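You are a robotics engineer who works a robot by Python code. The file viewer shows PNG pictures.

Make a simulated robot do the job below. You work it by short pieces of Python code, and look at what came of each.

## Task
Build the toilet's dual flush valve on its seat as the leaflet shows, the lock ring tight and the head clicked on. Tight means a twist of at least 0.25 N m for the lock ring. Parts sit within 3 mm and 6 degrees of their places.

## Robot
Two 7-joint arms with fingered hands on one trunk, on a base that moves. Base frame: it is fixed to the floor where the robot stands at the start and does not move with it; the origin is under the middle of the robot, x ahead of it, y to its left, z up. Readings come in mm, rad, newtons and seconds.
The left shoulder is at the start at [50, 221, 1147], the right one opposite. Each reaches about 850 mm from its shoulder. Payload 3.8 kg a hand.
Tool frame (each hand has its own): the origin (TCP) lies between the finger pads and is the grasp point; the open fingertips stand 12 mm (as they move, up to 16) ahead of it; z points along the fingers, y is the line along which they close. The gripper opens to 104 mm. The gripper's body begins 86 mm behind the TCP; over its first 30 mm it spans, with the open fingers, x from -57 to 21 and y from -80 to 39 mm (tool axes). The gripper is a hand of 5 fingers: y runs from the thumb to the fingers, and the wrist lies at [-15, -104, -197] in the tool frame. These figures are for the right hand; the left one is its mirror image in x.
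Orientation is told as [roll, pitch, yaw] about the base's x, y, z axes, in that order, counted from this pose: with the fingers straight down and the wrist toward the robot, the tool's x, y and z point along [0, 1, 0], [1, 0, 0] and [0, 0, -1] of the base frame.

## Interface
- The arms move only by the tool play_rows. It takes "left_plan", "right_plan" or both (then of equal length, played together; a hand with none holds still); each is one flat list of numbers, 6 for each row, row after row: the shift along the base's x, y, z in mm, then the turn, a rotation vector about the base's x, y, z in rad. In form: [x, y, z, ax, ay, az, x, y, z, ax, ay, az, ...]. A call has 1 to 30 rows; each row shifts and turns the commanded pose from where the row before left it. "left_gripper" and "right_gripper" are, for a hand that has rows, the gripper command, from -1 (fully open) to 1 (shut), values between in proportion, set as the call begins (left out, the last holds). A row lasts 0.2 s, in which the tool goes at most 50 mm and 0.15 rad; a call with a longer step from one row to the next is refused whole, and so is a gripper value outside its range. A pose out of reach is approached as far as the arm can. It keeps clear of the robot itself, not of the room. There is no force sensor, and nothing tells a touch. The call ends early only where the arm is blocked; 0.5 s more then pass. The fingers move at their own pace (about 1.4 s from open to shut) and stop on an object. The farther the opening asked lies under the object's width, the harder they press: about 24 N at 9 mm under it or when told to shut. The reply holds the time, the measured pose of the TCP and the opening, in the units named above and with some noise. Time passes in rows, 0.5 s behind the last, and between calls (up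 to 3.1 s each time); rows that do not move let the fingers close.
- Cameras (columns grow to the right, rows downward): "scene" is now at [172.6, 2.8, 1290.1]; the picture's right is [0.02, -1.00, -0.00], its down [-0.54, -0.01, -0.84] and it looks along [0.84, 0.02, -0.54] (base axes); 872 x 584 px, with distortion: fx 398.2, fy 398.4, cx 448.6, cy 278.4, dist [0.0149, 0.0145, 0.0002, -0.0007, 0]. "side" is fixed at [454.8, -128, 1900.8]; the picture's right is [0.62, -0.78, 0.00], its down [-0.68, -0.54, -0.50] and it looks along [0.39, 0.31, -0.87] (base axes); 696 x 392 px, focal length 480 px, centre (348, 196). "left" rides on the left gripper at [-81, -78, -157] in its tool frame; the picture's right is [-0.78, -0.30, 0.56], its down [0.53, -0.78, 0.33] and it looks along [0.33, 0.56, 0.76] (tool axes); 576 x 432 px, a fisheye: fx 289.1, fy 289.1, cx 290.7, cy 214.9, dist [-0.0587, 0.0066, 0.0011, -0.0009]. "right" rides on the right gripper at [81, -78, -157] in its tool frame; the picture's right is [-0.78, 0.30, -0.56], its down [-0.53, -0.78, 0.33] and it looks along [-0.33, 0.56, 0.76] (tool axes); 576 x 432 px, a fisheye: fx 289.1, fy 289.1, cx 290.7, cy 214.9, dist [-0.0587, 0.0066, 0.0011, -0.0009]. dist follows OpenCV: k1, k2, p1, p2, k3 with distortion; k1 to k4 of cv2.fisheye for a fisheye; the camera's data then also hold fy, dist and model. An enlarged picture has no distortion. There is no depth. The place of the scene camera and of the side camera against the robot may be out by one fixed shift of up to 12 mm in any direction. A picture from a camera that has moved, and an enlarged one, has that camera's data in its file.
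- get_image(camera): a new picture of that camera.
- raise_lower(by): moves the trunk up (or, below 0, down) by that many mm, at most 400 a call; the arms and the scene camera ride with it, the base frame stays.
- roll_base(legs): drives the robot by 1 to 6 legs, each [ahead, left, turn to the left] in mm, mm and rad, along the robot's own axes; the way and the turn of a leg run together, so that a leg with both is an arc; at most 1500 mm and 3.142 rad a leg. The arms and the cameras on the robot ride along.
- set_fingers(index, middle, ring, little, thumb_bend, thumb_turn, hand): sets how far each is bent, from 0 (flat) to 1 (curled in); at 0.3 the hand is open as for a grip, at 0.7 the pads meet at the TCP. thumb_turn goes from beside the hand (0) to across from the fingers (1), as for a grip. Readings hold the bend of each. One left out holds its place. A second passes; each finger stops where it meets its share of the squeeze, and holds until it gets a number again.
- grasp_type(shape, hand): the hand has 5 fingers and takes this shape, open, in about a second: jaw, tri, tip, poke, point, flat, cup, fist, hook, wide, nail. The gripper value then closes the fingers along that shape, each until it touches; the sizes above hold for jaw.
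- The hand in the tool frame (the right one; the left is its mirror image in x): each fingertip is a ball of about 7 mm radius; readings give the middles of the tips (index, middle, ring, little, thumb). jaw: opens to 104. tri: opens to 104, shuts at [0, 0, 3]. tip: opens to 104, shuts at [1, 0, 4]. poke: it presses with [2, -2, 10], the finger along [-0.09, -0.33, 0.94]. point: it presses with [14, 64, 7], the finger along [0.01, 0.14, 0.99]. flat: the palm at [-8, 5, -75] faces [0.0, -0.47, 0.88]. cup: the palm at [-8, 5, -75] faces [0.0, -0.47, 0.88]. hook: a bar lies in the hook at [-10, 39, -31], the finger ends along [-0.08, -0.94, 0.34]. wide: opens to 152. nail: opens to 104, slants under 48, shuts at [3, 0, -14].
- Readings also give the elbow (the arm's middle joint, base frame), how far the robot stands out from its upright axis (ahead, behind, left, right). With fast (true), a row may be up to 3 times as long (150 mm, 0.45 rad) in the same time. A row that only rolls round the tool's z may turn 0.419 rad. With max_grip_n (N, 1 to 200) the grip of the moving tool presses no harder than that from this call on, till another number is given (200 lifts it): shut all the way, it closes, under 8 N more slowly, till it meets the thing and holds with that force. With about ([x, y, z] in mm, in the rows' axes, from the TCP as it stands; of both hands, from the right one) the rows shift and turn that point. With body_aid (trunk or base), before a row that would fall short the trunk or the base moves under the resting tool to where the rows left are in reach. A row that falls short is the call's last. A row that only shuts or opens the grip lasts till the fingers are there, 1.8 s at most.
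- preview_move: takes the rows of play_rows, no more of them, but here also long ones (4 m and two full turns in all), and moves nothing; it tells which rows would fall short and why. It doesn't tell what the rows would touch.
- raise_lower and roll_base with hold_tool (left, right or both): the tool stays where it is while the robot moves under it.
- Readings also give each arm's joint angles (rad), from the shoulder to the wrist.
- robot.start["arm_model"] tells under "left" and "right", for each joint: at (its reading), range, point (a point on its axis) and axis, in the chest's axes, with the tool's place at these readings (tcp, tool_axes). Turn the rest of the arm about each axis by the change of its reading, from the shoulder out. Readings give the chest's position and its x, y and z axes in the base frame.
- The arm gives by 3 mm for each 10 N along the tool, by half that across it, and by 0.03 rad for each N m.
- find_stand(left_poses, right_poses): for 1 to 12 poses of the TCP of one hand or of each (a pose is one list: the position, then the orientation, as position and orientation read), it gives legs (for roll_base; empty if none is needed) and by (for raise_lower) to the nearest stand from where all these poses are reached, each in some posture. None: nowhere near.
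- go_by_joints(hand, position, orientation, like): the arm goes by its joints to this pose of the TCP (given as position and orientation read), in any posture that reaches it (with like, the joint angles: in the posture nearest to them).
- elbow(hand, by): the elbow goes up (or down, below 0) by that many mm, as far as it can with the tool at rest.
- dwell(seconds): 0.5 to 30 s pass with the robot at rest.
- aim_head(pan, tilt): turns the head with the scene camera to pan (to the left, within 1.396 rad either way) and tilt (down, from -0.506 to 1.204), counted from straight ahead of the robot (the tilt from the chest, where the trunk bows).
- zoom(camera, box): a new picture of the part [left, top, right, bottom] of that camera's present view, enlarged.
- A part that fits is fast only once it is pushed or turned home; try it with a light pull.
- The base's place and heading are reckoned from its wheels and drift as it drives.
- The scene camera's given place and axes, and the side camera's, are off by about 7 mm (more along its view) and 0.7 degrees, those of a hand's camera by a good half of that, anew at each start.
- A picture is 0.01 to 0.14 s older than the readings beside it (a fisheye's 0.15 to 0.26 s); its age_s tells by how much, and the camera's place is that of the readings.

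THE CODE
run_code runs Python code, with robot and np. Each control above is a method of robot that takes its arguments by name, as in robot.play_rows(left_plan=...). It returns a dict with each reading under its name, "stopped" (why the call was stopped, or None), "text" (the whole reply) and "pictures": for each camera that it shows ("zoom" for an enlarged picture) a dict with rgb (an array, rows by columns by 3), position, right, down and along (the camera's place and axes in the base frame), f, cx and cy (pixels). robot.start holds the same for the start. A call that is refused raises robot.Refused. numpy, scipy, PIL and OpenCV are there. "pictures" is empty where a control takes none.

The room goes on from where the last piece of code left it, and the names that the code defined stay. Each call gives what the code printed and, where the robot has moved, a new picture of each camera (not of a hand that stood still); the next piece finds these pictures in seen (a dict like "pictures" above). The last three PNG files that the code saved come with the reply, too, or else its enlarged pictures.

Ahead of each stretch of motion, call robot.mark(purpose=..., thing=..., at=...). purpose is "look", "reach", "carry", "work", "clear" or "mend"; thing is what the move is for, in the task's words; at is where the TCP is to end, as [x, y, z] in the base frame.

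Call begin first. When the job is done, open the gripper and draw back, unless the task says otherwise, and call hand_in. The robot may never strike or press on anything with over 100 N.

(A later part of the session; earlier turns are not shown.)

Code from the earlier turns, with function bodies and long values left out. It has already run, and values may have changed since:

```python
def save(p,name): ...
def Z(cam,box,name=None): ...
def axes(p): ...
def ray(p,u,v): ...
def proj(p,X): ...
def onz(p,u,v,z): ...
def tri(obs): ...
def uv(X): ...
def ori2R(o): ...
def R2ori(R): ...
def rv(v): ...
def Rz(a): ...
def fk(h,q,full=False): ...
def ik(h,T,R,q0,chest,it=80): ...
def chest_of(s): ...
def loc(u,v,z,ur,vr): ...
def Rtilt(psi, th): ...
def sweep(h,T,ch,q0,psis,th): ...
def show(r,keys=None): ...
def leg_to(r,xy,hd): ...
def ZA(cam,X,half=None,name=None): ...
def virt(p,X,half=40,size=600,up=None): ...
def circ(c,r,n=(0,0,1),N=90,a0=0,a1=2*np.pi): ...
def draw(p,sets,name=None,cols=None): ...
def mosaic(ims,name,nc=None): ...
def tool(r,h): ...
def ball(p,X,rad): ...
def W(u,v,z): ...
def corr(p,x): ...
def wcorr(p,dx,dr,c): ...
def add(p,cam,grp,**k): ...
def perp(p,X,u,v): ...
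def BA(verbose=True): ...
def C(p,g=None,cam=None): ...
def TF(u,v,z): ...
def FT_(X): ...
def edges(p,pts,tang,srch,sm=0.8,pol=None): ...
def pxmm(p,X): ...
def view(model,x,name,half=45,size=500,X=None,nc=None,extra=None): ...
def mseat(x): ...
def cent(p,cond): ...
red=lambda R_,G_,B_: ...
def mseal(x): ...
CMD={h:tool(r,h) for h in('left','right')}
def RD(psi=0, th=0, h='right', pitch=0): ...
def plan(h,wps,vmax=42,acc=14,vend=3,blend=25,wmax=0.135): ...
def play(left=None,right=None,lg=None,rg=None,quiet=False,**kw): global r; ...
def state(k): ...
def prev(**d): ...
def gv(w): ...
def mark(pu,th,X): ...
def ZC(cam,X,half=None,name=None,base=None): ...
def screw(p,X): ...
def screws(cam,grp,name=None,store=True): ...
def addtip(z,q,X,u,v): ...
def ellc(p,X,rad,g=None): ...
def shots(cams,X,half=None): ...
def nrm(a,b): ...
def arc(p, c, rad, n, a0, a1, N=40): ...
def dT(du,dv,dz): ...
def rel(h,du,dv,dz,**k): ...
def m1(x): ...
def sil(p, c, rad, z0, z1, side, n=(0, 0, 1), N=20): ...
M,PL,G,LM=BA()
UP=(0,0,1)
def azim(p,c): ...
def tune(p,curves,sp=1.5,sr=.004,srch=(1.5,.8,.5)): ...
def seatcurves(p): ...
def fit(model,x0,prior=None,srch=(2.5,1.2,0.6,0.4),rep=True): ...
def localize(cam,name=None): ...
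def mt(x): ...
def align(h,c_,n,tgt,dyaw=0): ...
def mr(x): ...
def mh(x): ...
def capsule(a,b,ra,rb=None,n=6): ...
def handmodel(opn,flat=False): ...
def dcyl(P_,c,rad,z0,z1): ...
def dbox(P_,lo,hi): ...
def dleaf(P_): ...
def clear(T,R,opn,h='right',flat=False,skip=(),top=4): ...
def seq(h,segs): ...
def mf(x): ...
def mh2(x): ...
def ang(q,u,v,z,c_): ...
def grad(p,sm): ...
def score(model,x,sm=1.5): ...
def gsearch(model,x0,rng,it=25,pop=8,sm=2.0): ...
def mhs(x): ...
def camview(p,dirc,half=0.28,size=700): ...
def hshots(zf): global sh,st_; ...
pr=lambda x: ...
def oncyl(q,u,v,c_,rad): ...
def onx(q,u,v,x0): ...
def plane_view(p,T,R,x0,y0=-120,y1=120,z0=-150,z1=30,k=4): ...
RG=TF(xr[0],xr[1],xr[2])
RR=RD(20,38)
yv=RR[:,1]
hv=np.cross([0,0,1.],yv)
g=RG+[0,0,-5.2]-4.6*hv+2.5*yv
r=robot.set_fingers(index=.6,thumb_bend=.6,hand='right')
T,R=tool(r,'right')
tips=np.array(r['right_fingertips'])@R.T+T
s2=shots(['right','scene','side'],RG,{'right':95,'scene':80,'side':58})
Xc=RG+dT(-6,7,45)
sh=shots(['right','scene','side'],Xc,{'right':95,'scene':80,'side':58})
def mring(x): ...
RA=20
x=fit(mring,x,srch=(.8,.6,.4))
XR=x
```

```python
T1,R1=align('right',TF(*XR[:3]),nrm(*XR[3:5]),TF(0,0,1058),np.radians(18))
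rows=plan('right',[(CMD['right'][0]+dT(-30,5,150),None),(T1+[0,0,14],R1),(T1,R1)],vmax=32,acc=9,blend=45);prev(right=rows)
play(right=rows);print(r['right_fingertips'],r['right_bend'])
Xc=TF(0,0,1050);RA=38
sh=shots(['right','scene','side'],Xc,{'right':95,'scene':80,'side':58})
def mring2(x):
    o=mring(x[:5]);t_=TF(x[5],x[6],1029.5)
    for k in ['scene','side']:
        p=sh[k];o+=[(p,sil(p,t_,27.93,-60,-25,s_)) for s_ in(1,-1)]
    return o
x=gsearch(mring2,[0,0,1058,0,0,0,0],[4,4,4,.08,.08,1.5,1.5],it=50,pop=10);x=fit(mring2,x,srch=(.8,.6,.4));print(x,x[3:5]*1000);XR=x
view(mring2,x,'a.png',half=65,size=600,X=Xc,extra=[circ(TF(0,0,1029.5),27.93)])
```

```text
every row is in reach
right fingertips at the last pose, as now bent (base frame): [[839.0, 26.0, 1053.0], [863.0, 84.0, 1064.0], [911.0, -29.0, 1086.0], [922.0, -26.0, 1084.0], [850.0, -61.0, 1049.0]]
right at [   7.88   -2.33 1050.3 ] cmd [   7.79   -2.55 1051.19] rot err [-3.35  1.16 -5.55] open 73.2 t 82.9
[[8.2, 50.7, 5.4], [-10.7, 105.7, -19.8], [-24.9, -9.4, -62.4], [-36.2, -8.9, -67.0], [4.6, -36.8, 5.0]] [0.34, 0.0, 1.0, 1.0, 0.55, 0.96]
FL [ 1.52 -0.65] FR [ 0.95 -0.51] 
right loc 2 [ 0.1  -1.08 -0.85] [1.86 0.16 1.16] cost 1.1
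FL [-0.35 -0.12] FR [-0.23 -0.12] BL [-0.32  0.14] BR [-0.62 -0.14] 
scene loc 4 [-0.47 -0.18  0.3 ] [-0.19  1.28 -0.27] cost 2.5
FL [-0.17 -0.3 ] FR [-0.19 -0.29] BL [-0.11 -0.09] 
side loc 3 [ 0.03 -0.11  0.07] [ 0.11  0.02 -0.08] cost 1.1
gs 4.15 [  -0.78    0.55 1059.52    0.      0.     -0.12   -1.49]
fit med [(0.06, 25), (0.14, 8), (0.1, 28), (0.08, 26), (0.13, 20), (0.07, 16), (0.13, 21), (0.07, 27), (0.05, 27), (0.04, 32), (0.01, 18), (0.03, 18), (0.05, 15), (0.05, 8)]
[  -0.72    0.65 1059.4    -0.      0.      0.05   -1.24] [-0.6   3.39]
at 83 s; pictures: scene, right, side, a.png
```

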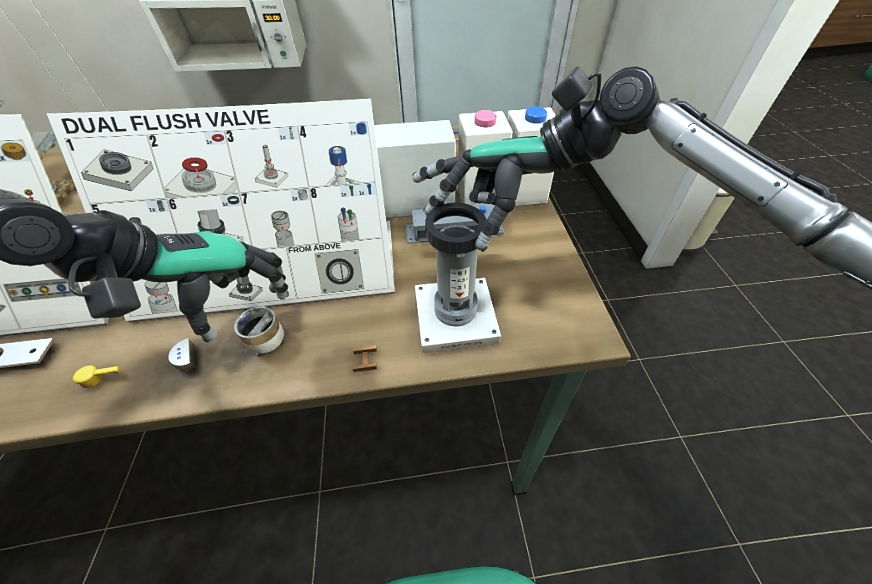

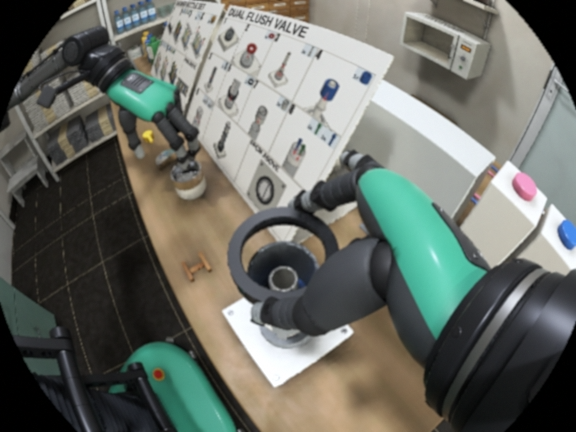

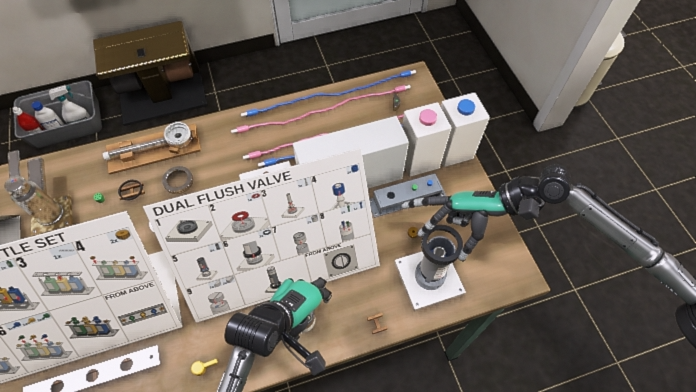

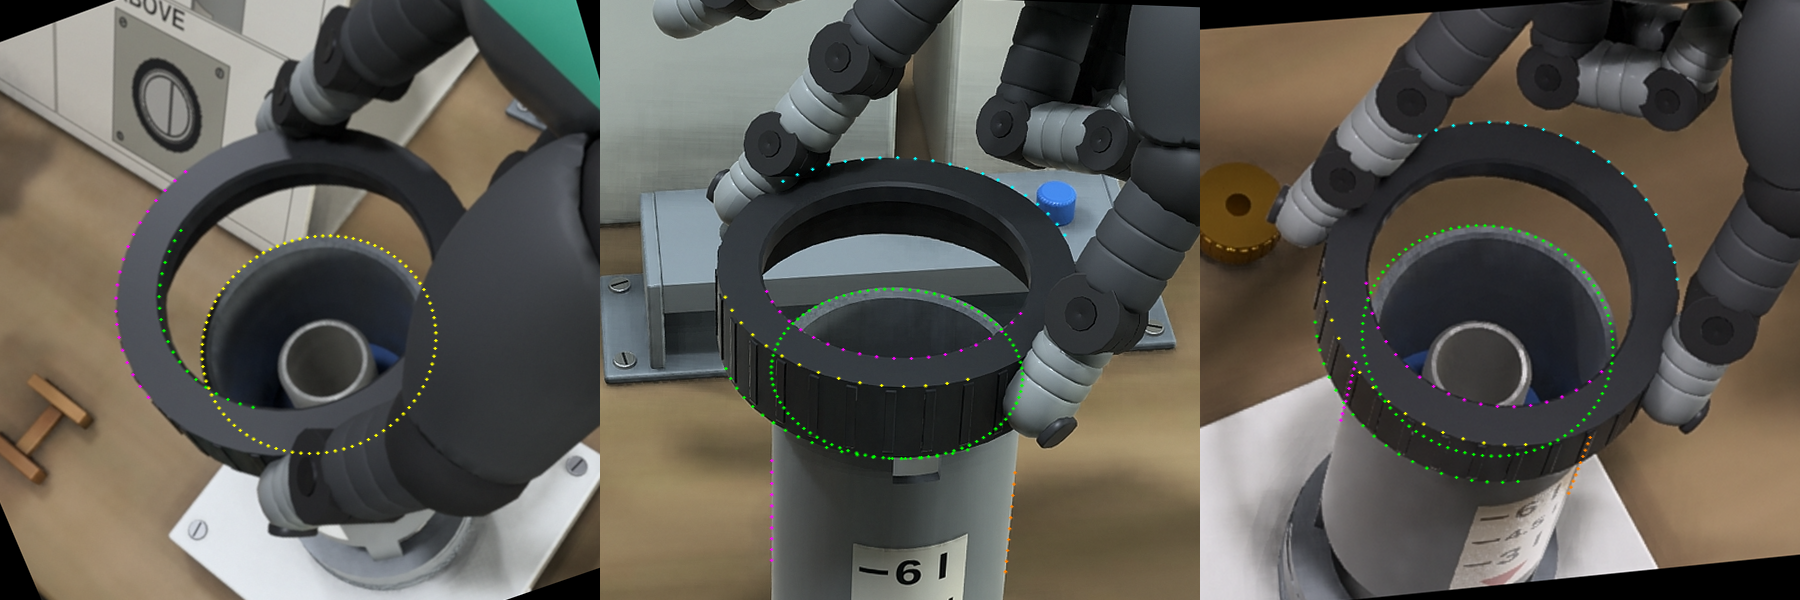

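```python
def mtop(x):
    o=[];t_=TF(*x[:3])
    for k,p in sh.items():
        a_=azim(p,t_);o+=[(p,arc(p,t_,27.93,UP,a_+130,a_+230,40))]
    p=sh['scene'];o+=[(p,sil(p,t_,27.93,-60,-25,s_)) for s_ in(1,-1)]
    p=sh['side'];o+=[(p,sil(p,t_,27.93,-95,-60,s_)) for s_ in(1,-1)]
    return o
xt_=fit(mtop,[0,0,1029.5],srch=(1,.6,.4));print(xt_)
d=np.clip(xt_[:2],-.6,.6)-XR[:2];print(d)
T1=CMD['right'][0]+dT(d[0],d[1],-12)
play(right=seq('right',[([(T1,None)],dict(vmax=7,acc=7,vend=5)),([(T1+[0,0,-34],None)],dict(vmax=5,acc=7,vend=3))]))
Xc=TF(0,0,1005)
sh=shots(['right','scene','side'],Xc,{'right':95,'scene':80,'side':58})
mosaic([draw(virt(p,Xc,65,600),[circ(TF(0,0,1013.4),38.3)]) for p in sh.values()],'a.png',3)
```

```text
fit med [(0.08, 21), (0.03, 36), (0.1, 28), (0.02, 16), (0.15, 14), (0.03, 10), (0.16, 8)]
[   0.23   -0.71 1030.52]
[ 0.95 -1.25]
right at [  10.85   -3.29 1005.3 ] cmd [   8.74   -3.8  1005.19] rot err [-2.12 -0.43  1.4 ] open 73.2 t 85.5
FL [ 0.14 -1.43] FR [ 0.09 -1.4 ] 
right loc 2 [ 0.7  -0.48  0.24] [ 1.08  1.21 -0.51] cost 0.4
FL [-0.08 -0.15] FR [ 0.06 -0.19] BL [-0.04  0.14] BR [0.3  0.08] 
scene loc 4 [ 0.24 -0.29  1.17] [-0.58 -0.49 -0.61] cost 1.1
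FL [-0.17 -0.29] FR [-0.19 -0.29] BL [-0.1  -0.09] 
side loc 3 [ 0.03 -0.11  0.07] [ 0.11  0.02 -0.08] cost 1.1
at 85 s; pictures: scene, right, side, a.png
```

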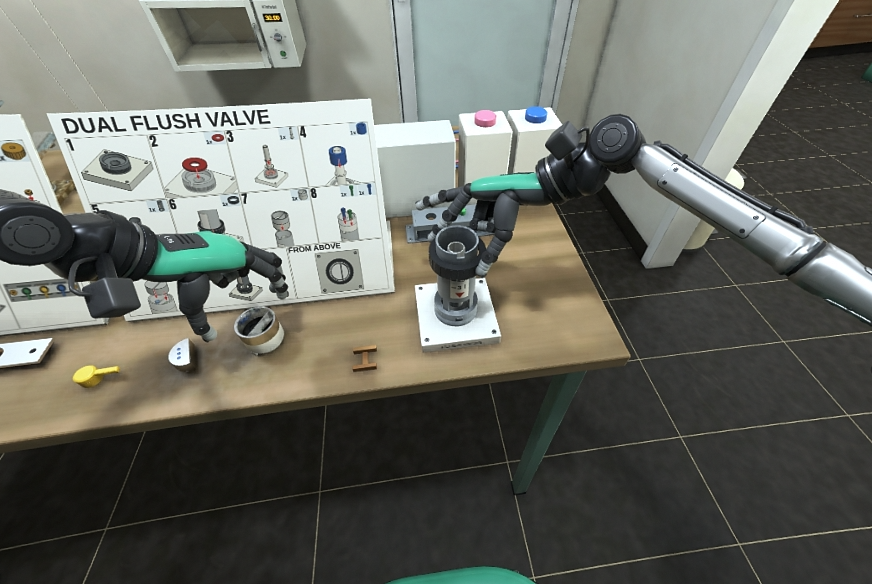

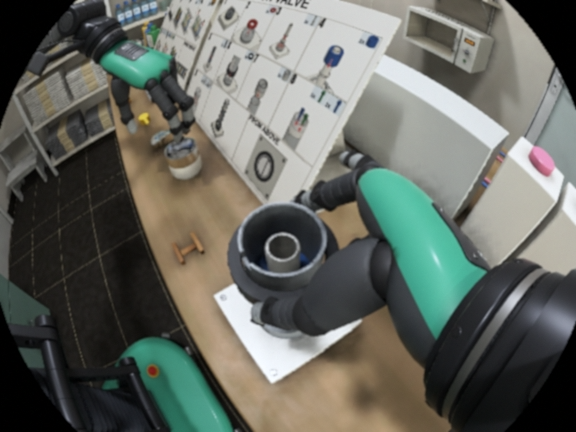

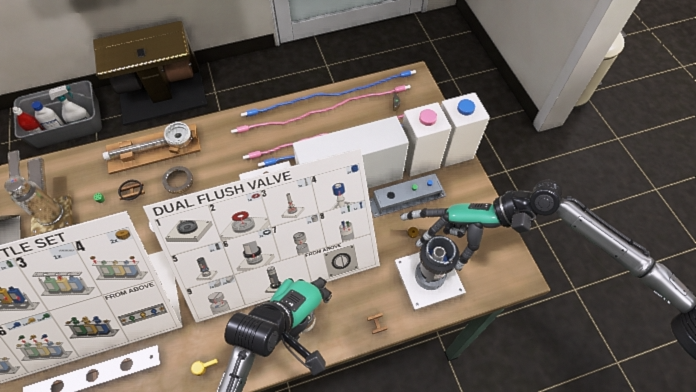

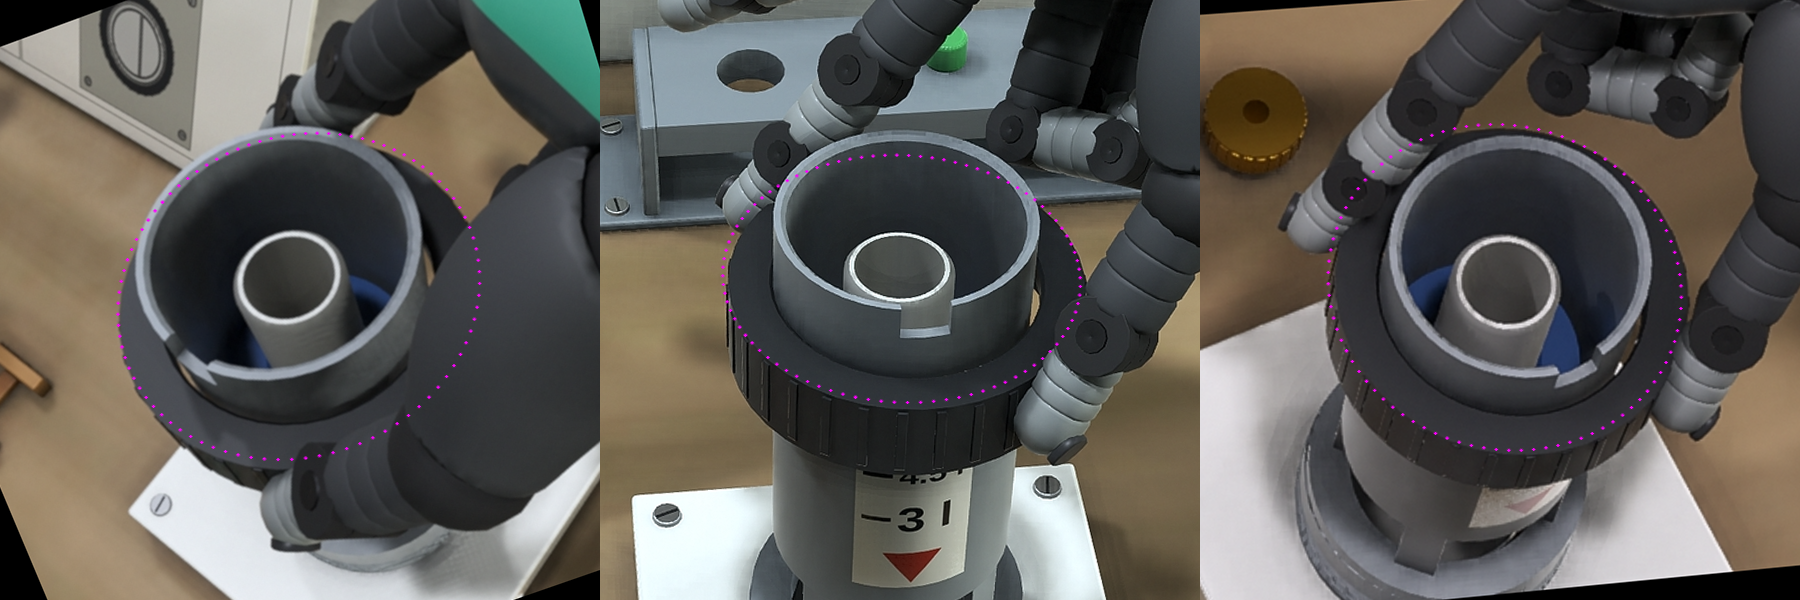

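```python
T1=CMD['right'][0]+dT(-.9,.7,-8)
play(right=seq('right',[([(T1,None),(T1+dT(-.2,0,-70),None)],dict(vmax=13,acc=8,vend=3,blend=3))]))
Xc=TF(0,0,928)
sh=shots(['scene','side','left'],Xc,{'scene':80,'side':58,'left':56})
def mring3(x):
    o=[];c_=TF(*x[:3]);n=nrm(*x[3:5]);n/=np.linalg.norm(n)
    for k,p in sh.items():
        a_=azim(p,c_);lo,hi=LIM.get(k,(-85,60))
        if lo<hi: o+=[(p,arc(p,c_-20.2*n,38.4,n,a_+lo,a_+hi,50)),(p,arc(p,c_,38.3,n,a_+lo,a_+hi,50))]
    return o
LIM={'scene':(-85,35),'side':(-70,40),'left':(-50,80)}
x=gsearch(mring3,[0,0,935,0,0],[3,3,4,.08,.08],it=40,pop=10);x=fit(mring3,x,srch=(.8,.6,.4));print(x,x[3:5]*1000);XR=x
view(mring3,x,'a.png',half=65,size=600,X=Xc)
s2=shots(['scene','side','right'],TF(20,5,1000),{'scene':90,'side':58,'right':120});mosaic([virt(p,TF(20,5,1000),70,600)['rgb'] for p in s2.values()],'b.png')
```

```text
right at [  9.63  -3.23 926.2 ] cmd [  7.64  -3.1  927.19] rot err [-2.12 -0.43  1.4 ] open 73.1 t 87.4
FL [-0.1  -0.17] FR [-0.06 -0.2 ] BL [-0.16  0.11] 
scene loc 3 [-0.24 -0.34  0.71] [-0.53  0.48 -0.43] cost 0.6
FL [-0.17 -0.3 ] FR [-0.2  -0.29] BL [-0.1  -0.09] 
side loc 3 [ 0.03 -0.11  0.07] [ 0.11  0.02 -0.08] cost 1.1
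FL [1.28 1.02] FR [1.   0.86] BL [1.27 1.12] 
left loc 3 [ 0.45  1.27 -0.45] [ 0.28  0.85 -0.99] cost 1.2
gs 3.53 [ -0.1   -1.01 934.76  -0.    -0.01]
fit med [(0.06, 39), (0.04, 35), (0.06, 34), (0.08, 23), (0.05, 36), (0.05, 42)]
[ -0.15  -1.2  934.92  -0.01  -0.01] [-5.07 -5.18]
FL [-0.1  -0.17] FR [-0.06 -0.2 ] BL [-0.16  0.11] 
scene loc 3 [-0.25 -0.34  0.71] [-0.53  0.49 -0.44] cost 0.6
FL [-0.17 -0.3 ] FR [-0.2  -0.29] BL [-0.1  -0.09] 
side loc 3 [ 0.03 -0.11  0.06] [ 0.11  0.02 -0.08] cost 1.1
FL [-1.03  0.45] FR [-0.75  0.49] 
right loc 2 [-0.04  0.72 -0.03] [-1.13  0.26  0.09] cost 0.3
at 87 s; pictures: scene, right, side, a.png, b.png
```

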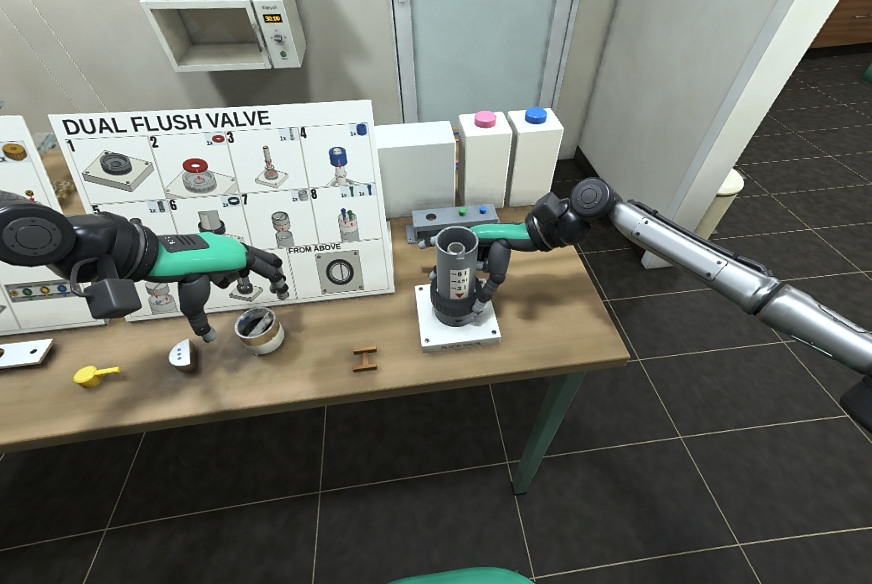

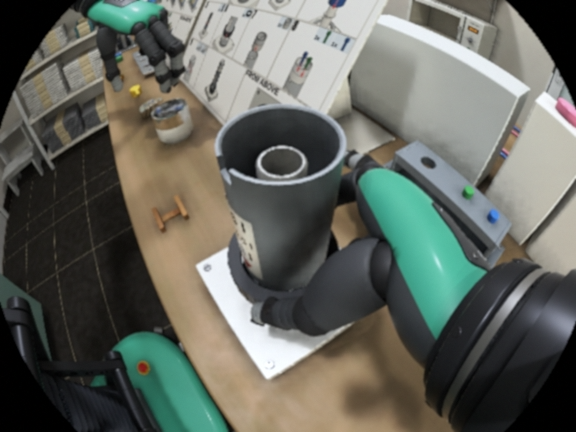

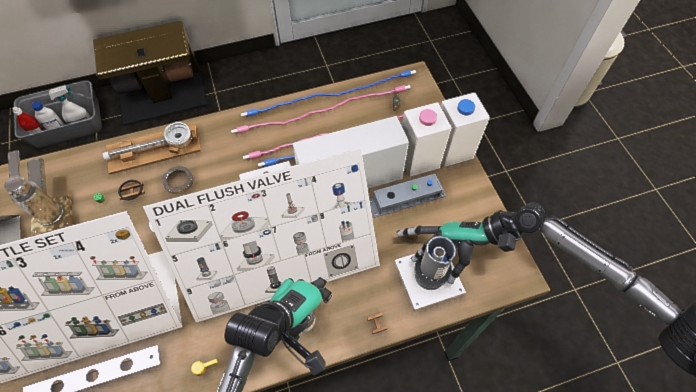

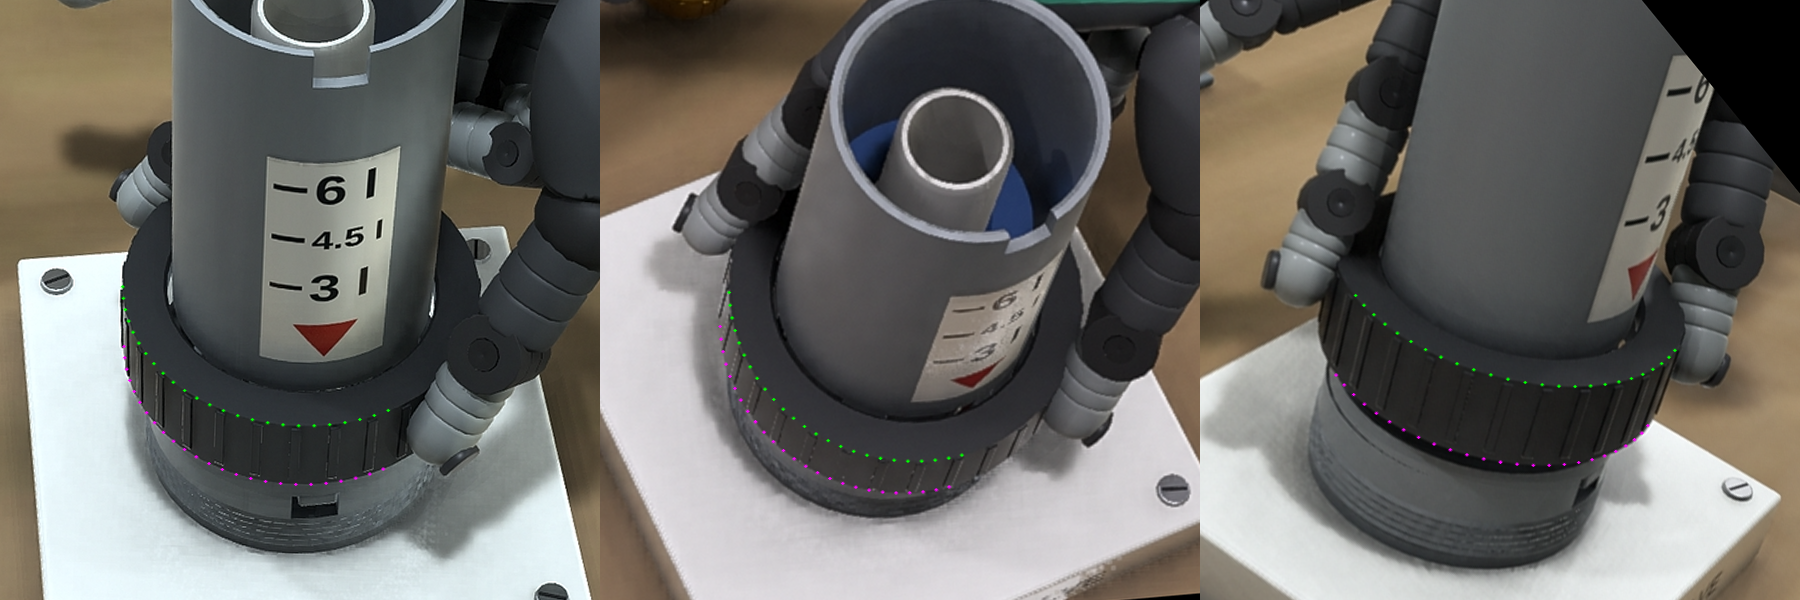

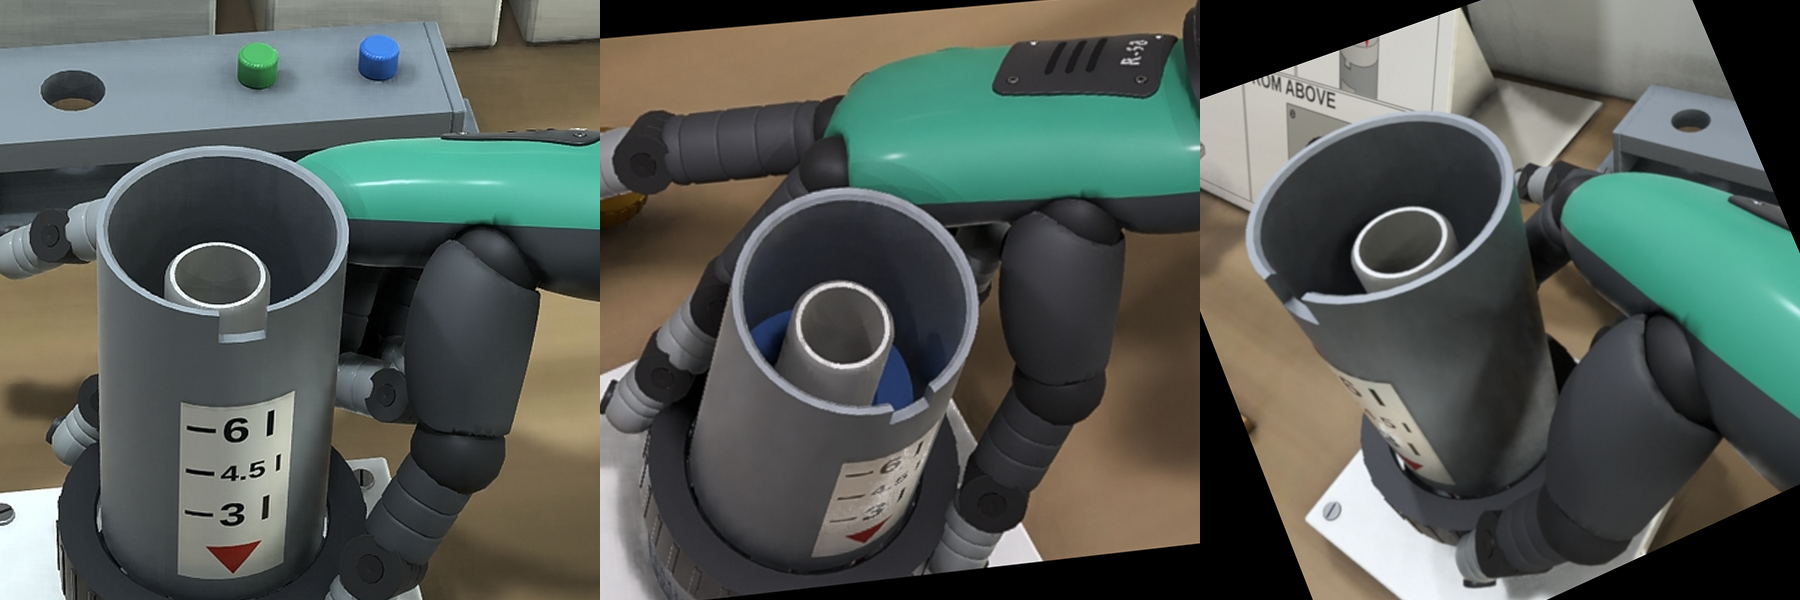

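```python
T1=CMD['right'][0]+dT(.15,1.0,-4)
play(right=seq('right',[([(T1,None)],dict(vmax=4,acc=6,vend=4)),([(T1+[0,0,-17],None)],dict(vmax=4,acc=6,vend=2))]))
def ringfit(z0,name='a.png',rng=(2,2,4,.06,.06)):
    global sh
    Xc=TF(0,0,z0-7)
    sh=shots(['scene','side','left'],Xc,{'scene':73,'side':58,'left':50})
    x=gsearch(mring3,[0,0,z0,0,0],rng,it=35,pop=10);x=fit(mring3,x,srch=(.8,.6,.4));print('ring',x,x[3:5]*1000)
    view(mring3,x,name,half=58,size=600,X=Xc);return x
XR=ringfit(915);print(r['right_fingertips'])
```

```text
right at [  8.44  -2.09 908.1 ] cmd [  7.79  -2.1  906.19] rot err [1.81 2.66 4.4 ] open 73.3 t 89.0
FL [ 0.09 -0.24] FR [ 0.16 -0.26] BL [-0.01  0.12] 
scene loc 3 [-0.41 -0.4   0.95] [-0.63  0.45 -0.34] cost 0.9
FL [-0.17 -0.3 ] FR [-0.2  -0.28] BL [-0.1  -0.09] 
side loc 3 [ 0.03 -0.11  0.06] [ 0.11  0.02 -0.08] cost 1.1
FL [-1.46  1.08] FR [-1.76  0.96] BL [-1.42  1.26] 
left loc 3 [ 1.06 -0.81  0.26] [ 1.47  1.58 -1.29] cost 1.2
gs 3.32 [ -1.64  -1.95 911.04  -0.06  -0.04]
fit med [(0.05, 20), (0.07, 5), (0.12, 8), (0.19, 15), (0.04, 14), (0.04, 9)]
ring [ -1.62  -2.25 911.32  -0.05  -0.06] [-54.26 -63.99]
[[9.1, 51.0, 5.7], [-10.7, 105.7, -19.8], [-24.9, -9.4, -62.4], [-36.2, -8.9, -67.0], [5.5, -36.3, 5.2]]
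at 89 s; pictures: scene, right, side, a.png
```

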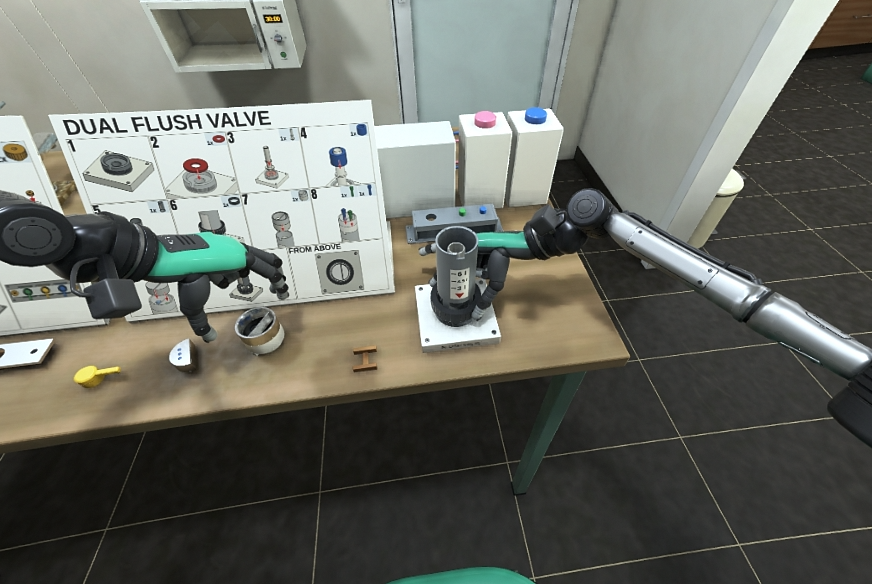

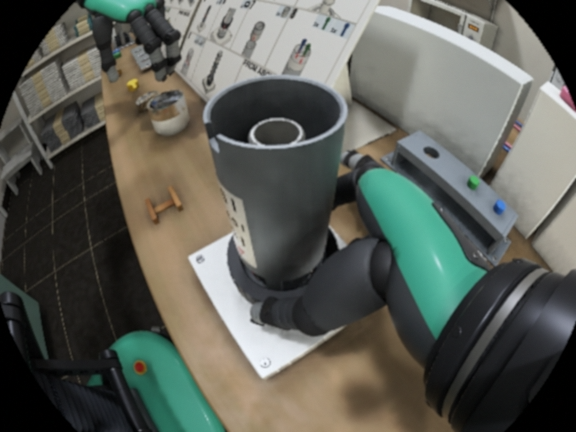

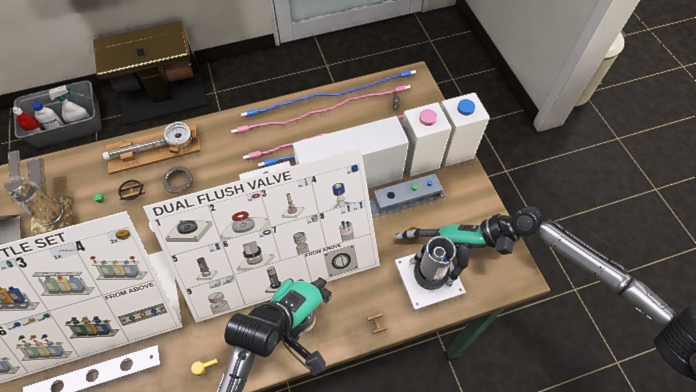

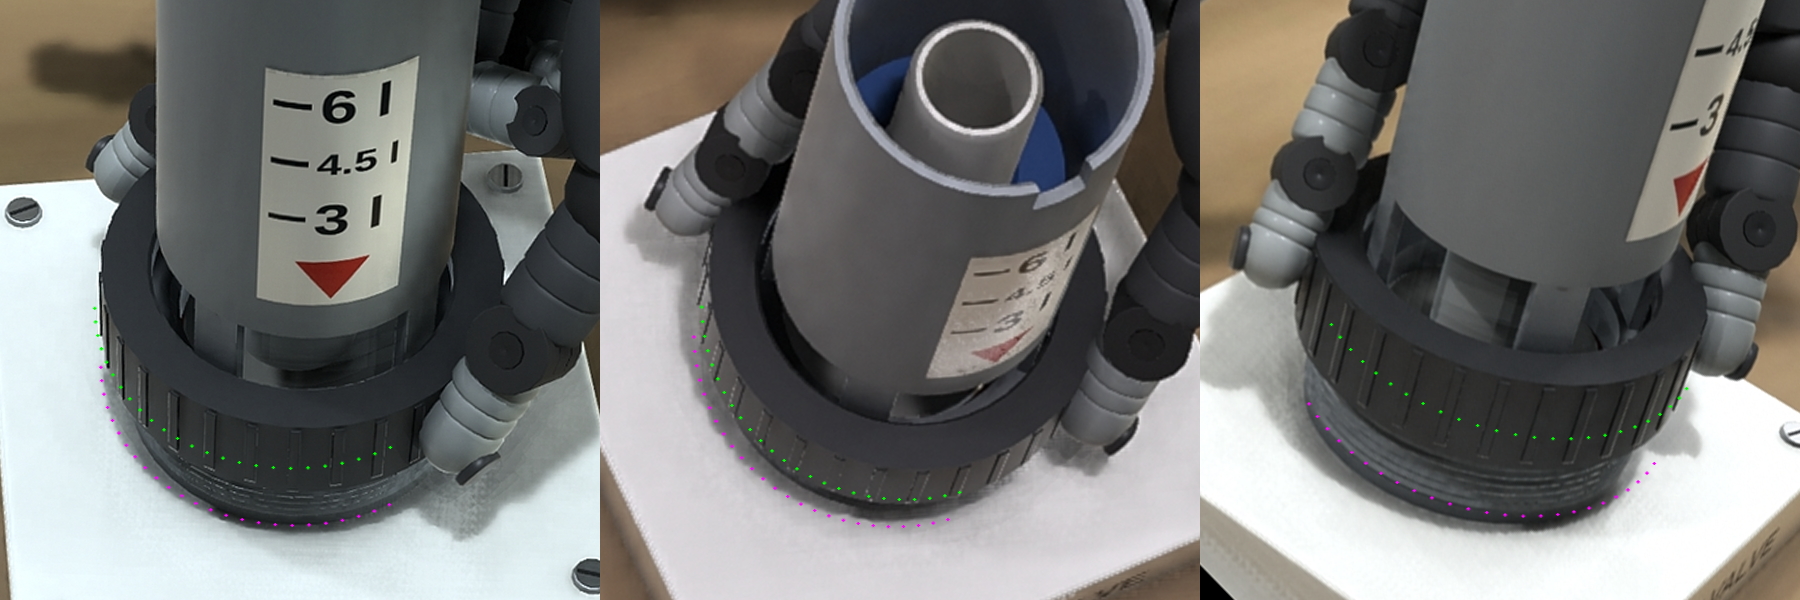

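```python
XR=ringfit(920,rng=(2,2,4,.1,.1))
q=virt(sh['left'],TF(0,0,900),45,900);mosaic([q['rgb'],virt(sh['scene'],TF(0,0,900),45,900)['rgb']],'b.png')
```

```text
FL [ 0.09 -0.24] FR [ 0.16 -0.26] BL [-0.01  0.12] 
scene loc 3 [-0.41 -0.4   0.95] [-0.63  0.45 -0.34] cost 0.9
FL [-0.16 -0.3 ] FR [-0.2  -0.28] BL [-0.1  -0.09] 
side loc 3 [ 0.03 -0.11  0.06] [ 0.11  0.02 -0.07] cost 1.0
FL [-1.45  1.08] FR [-1.74  0.95] BL [-1.42  1.26] 
left loc 3 [ 1.08 -0.83  0.26] [ 1.43  1.52 -1.29] cost 1.2
gs 3.05 [ -1.06  -1.68 919.73  -0.02   0.03]
fit med [(0.13, 26), (0.11, 29), (0.04, 17), (0.14, 18), (0.14, 18), (0.04, 37)]
ring [ -0.77  -1.52 919.09  -0.     0.03] [-4.97 27.04]
at 89 s; pictures: a.png, b.png
```

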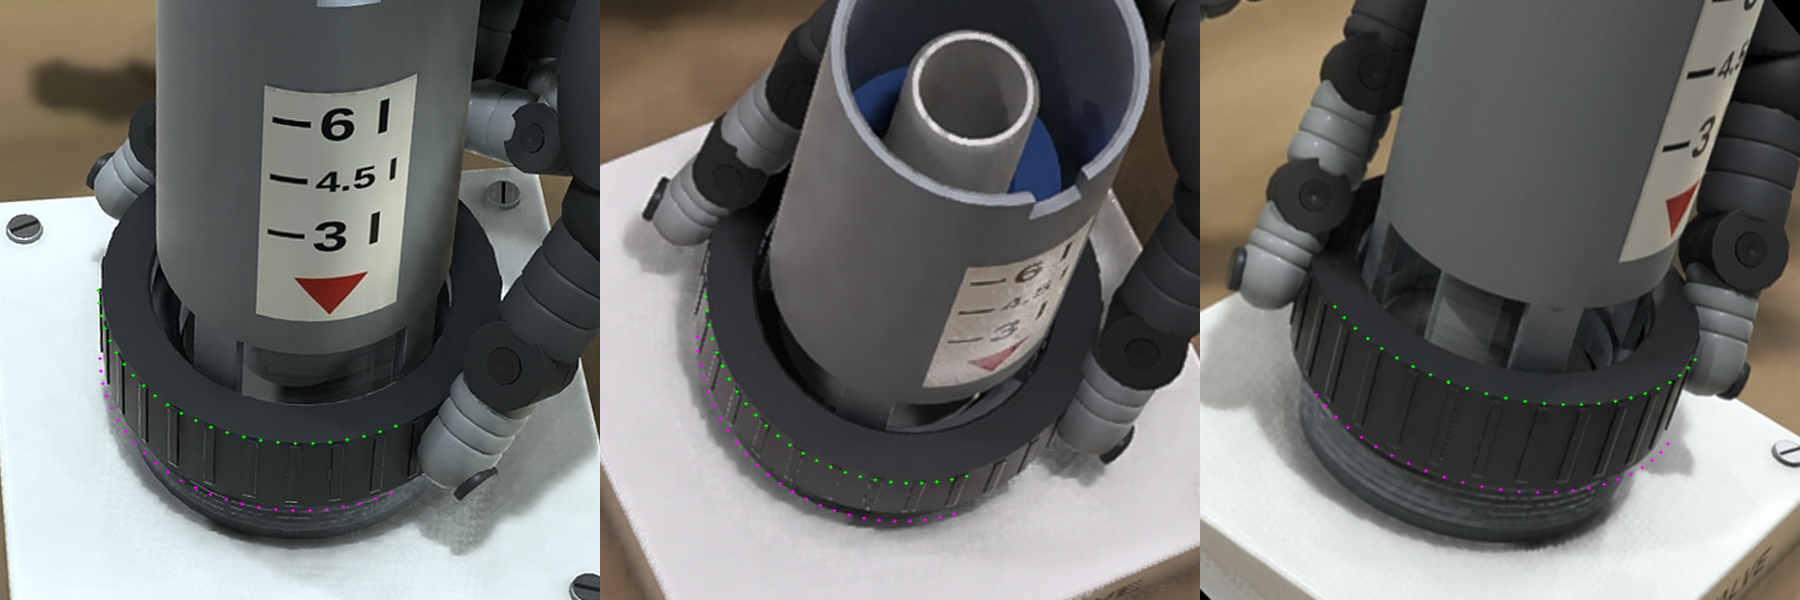

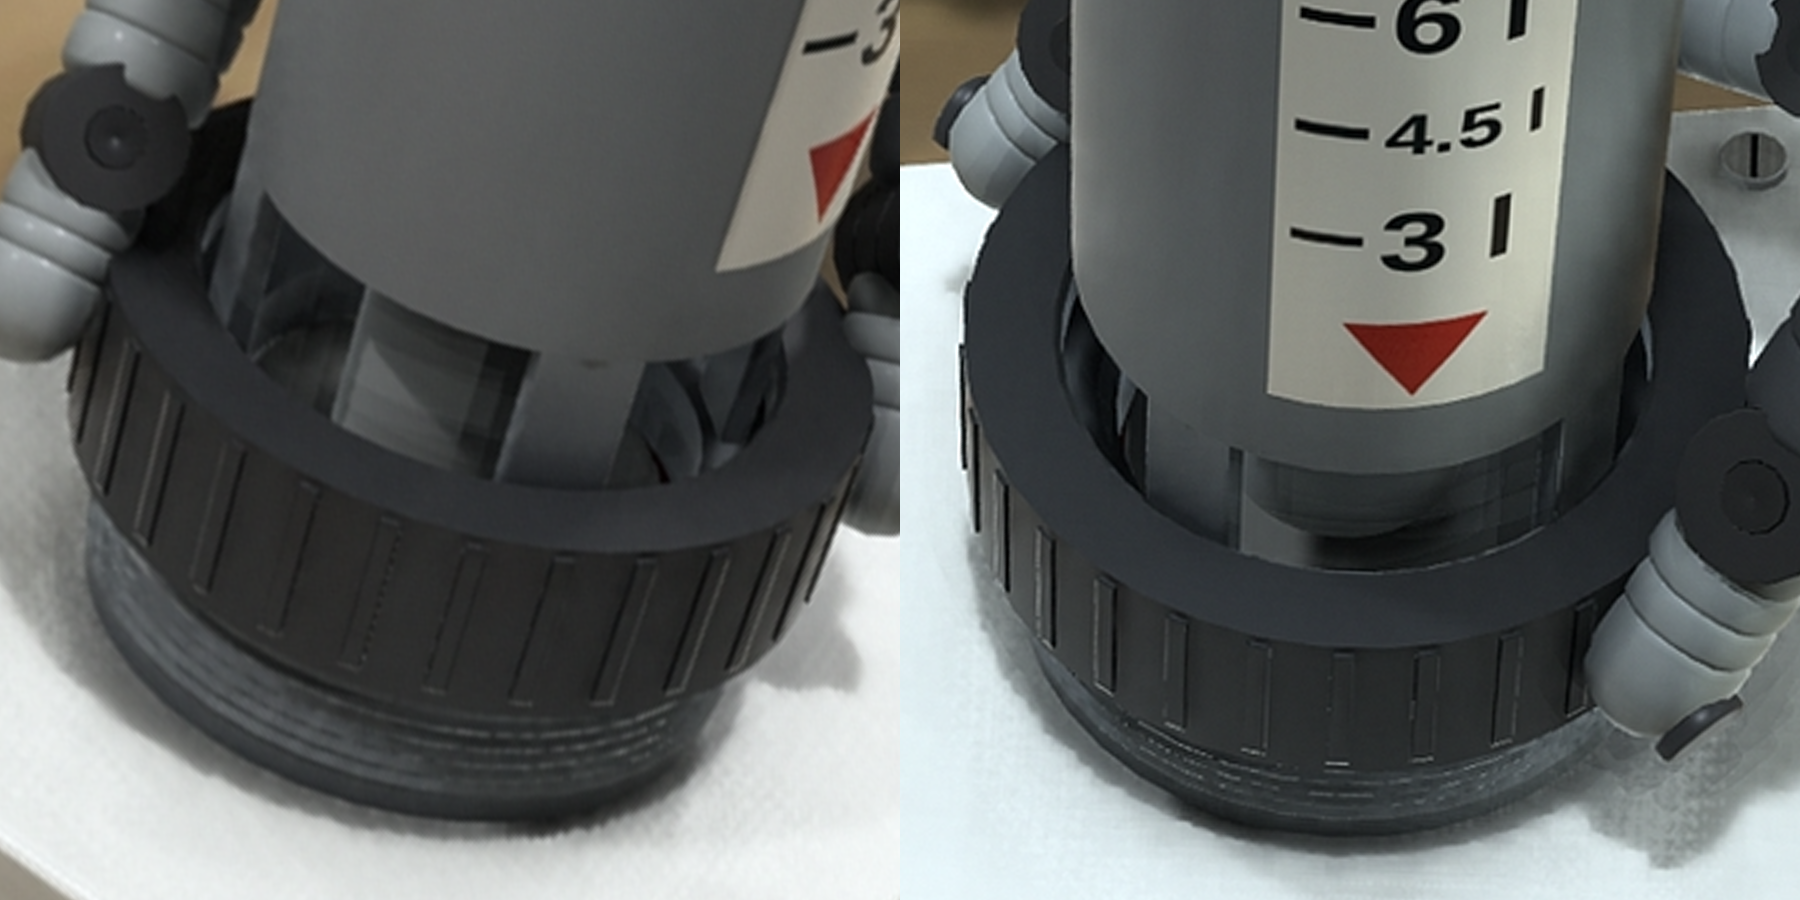

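```python
def gam(p,g=0.5):
    q={k:v for k,v in p.items() if not k.startswith('_')};q['rgb']=(255*(np.asarray(p['rgb'])/255.)**g).astype(np.uint8);return q
def bright(p,k=3.0):
    q={a_:v for a_,v in p.items() if not a_.startswith('_')};q['rgb']=np.clip(np.asarray(p['rgb']).astype(float)*k,0,255).astype(np.uint8);return q
sh0=dict(sh);sh={k:bright(p,2.5) for k,p in sh0.items()}
def mring4(x):
    o=[];c_=TF(*x[:3]);n=nrm(*x[3:5]);n/=np.linalg.norm(n)
    for k,p in sh.items():
        a_=azim(p,c_);lo,hi=LIM.get(k,(-85,60))
        if lo<hi: o+=[(p,arc(p,c_-x[5]*n,38.3,n,a_+lo,a_+hi,50)),(p,arc(p,c_,38.3,n,a_+lo,a_+hi,50)),(p,arc(p,c_,x[6],n,a_-50,a_+50,40))]
    p=sh['scene'];a_=azim(p,c_);o+=[(p,arc(p,c_,38.3,n,a_-128,a_-95,20))]
    return o
x=gsearch(mring4,[0,0,919,0,0,19.5,30],[2,2,2,.06,.06,1.5,1],it=50,pop=10);x=fit(mring4,x,srch=(.7,.5,.4));print(x,x[3:5]*1000)
view(mring4,x,'a.png',half=48,size=660,X=TF(0,0,910))
```

```text
gs 4.3 [  0.01   0.19 918.33  -0.01  -0.    20.22  29.43]
fit med [(0.1, 28), (0.06, 42), (0.05, 29), (0.04, 28), (0.14, 37), (0.2, 25), (0.2, 21), (0.12, 38), (0.03, 32), (0.04, 19)]
[  0.06   0.1  918.39  -0.    -0.01  20.47  29.34] [-4.64 -6.46]
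at 89 s; pictures: a.png
```

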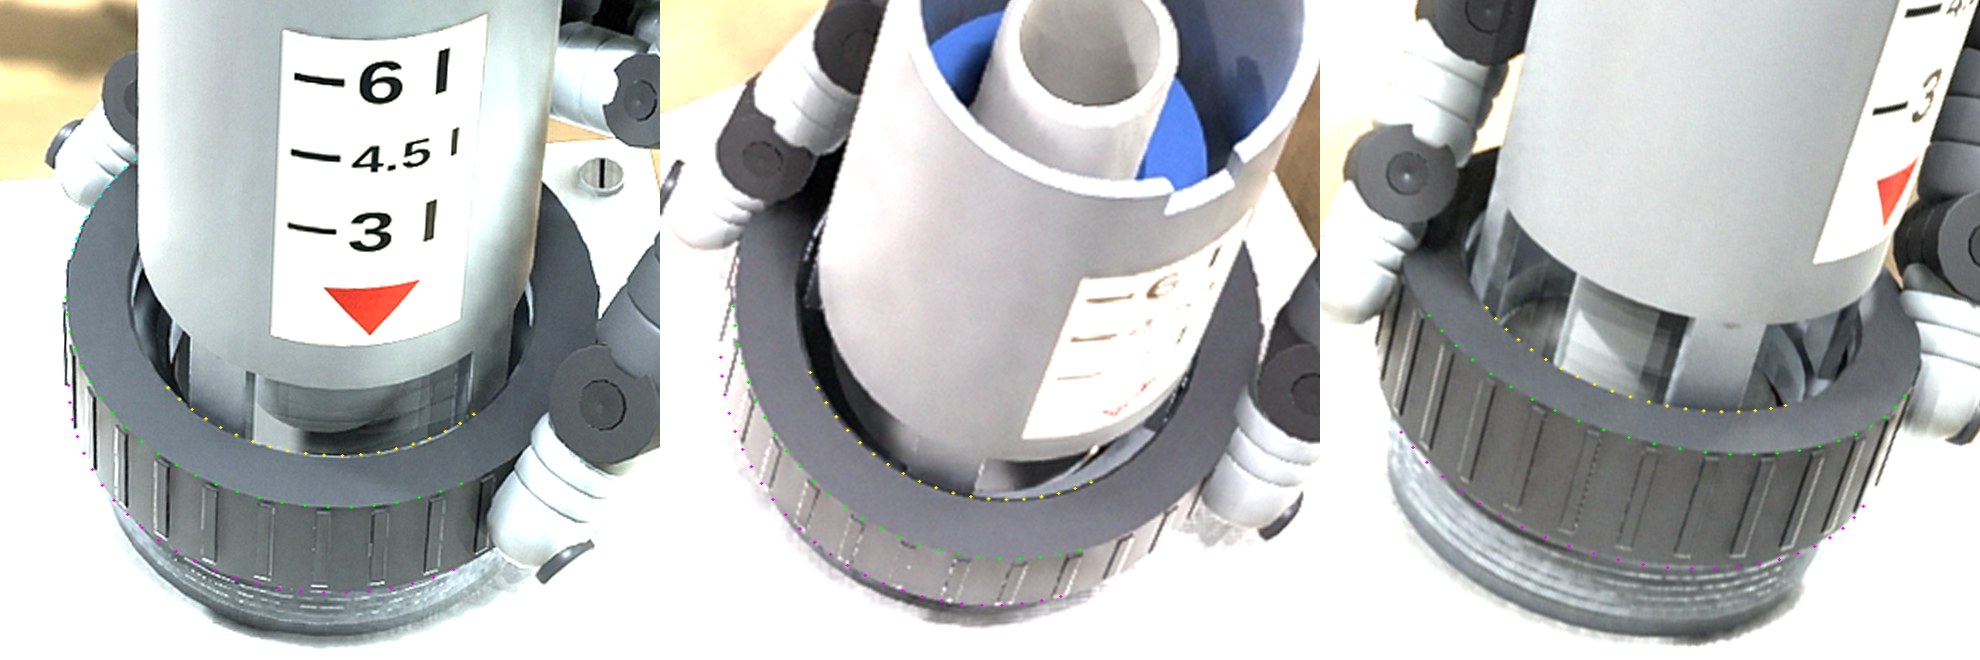

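```python
AX=TF(-.8,-.5,0)
def turnrows(h,deg,dz=0,step=0.135,axis=None,ease=True,end=0.04):
    axis=AX if axis is None else axis;tot=np.radians(abs(deg));n=1
    while True:
        v=np.minimum(np.minimum(0.045*(np.arange(n)+1),end+0.045*np.arange(n)[::-1]),step)
        if v.sum()>=tot:break
        n+=1
    a_=np.cumsum(v)/v.sum();p0,r0=CMD[h];rows=[];pp=p0;prev_a=0
    for s in a_:
        A=np.radians(deg)*s;p1=axis+Rz(A)@(p0-axis)+[0,0,dz*s];rows.append(np.r_[p1-pp,0,0,A-prev_a]);pp=p1;prev_a=A
    return np.array(rows)
def psi_of(R): y=Rz(-PL[3])@R[:,1];return np.degrees(np.arctan2(y[1],y[0]))-90
print(psi_of(CMD['right'][1]))
rows=turnrows('right',-130,dz=0);prev(right=rows)
ch=chest_of(r);q=r['right_joint angles']
for d in [0,-60,-100,-115,-130,-145]:
    A=np.radians(d);q,e=ik('right',AX+Rz(A)@(CMD['right'][0]-AX),Rz(A)@CMD['right'][1],q,ch);print(d,q,round(e),FT_(ch[0]+ch[1]@fk('right',q,True)[2][3]))
```

```text
38.027162921828165
every row is in reach
right fingertips at the last pose, as now bent (base frame): [[886.0, -38.0, 908.0], [914.0, -95.0, 918.0], [797.0, -59.0, 941.0], [792.0, -69.0, 938.0], [812.0, 9.0, 904.0]]
0 [ 0.65  0.58 -0.7   1.4   1.55 -1.07 -0.22] 0 [ 293.08 -315.9  1066.44]
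-60 [ 0.16  0.48 -0.54  2.    0.13 -0.99  1.32] 0 [ 267.79 -422.64 1001.23]
-100 [ 0.09  0.03 -0.6   1.89 -0.68 -1.4   1.81] 0 [ 137.87 -437.43  971.25]
-115 [ 0.14 -0.11 -0.62  1.75 -0.87 -1.57  2.  ] 0 [  97.34 -421.64  977.62]
-130 [ 0.23 -0.23 -0.6   1.56 -0.99 -1.73  2.2 ] 0 [  62.08 -397.16  991.77]
-145 [ 0.36 -0.35 -0.55  1.33 -1.03 -1.88  2.41] 0 [  33.05 -365.71 1014.17]
at 89 s; pictures: scene, side
```

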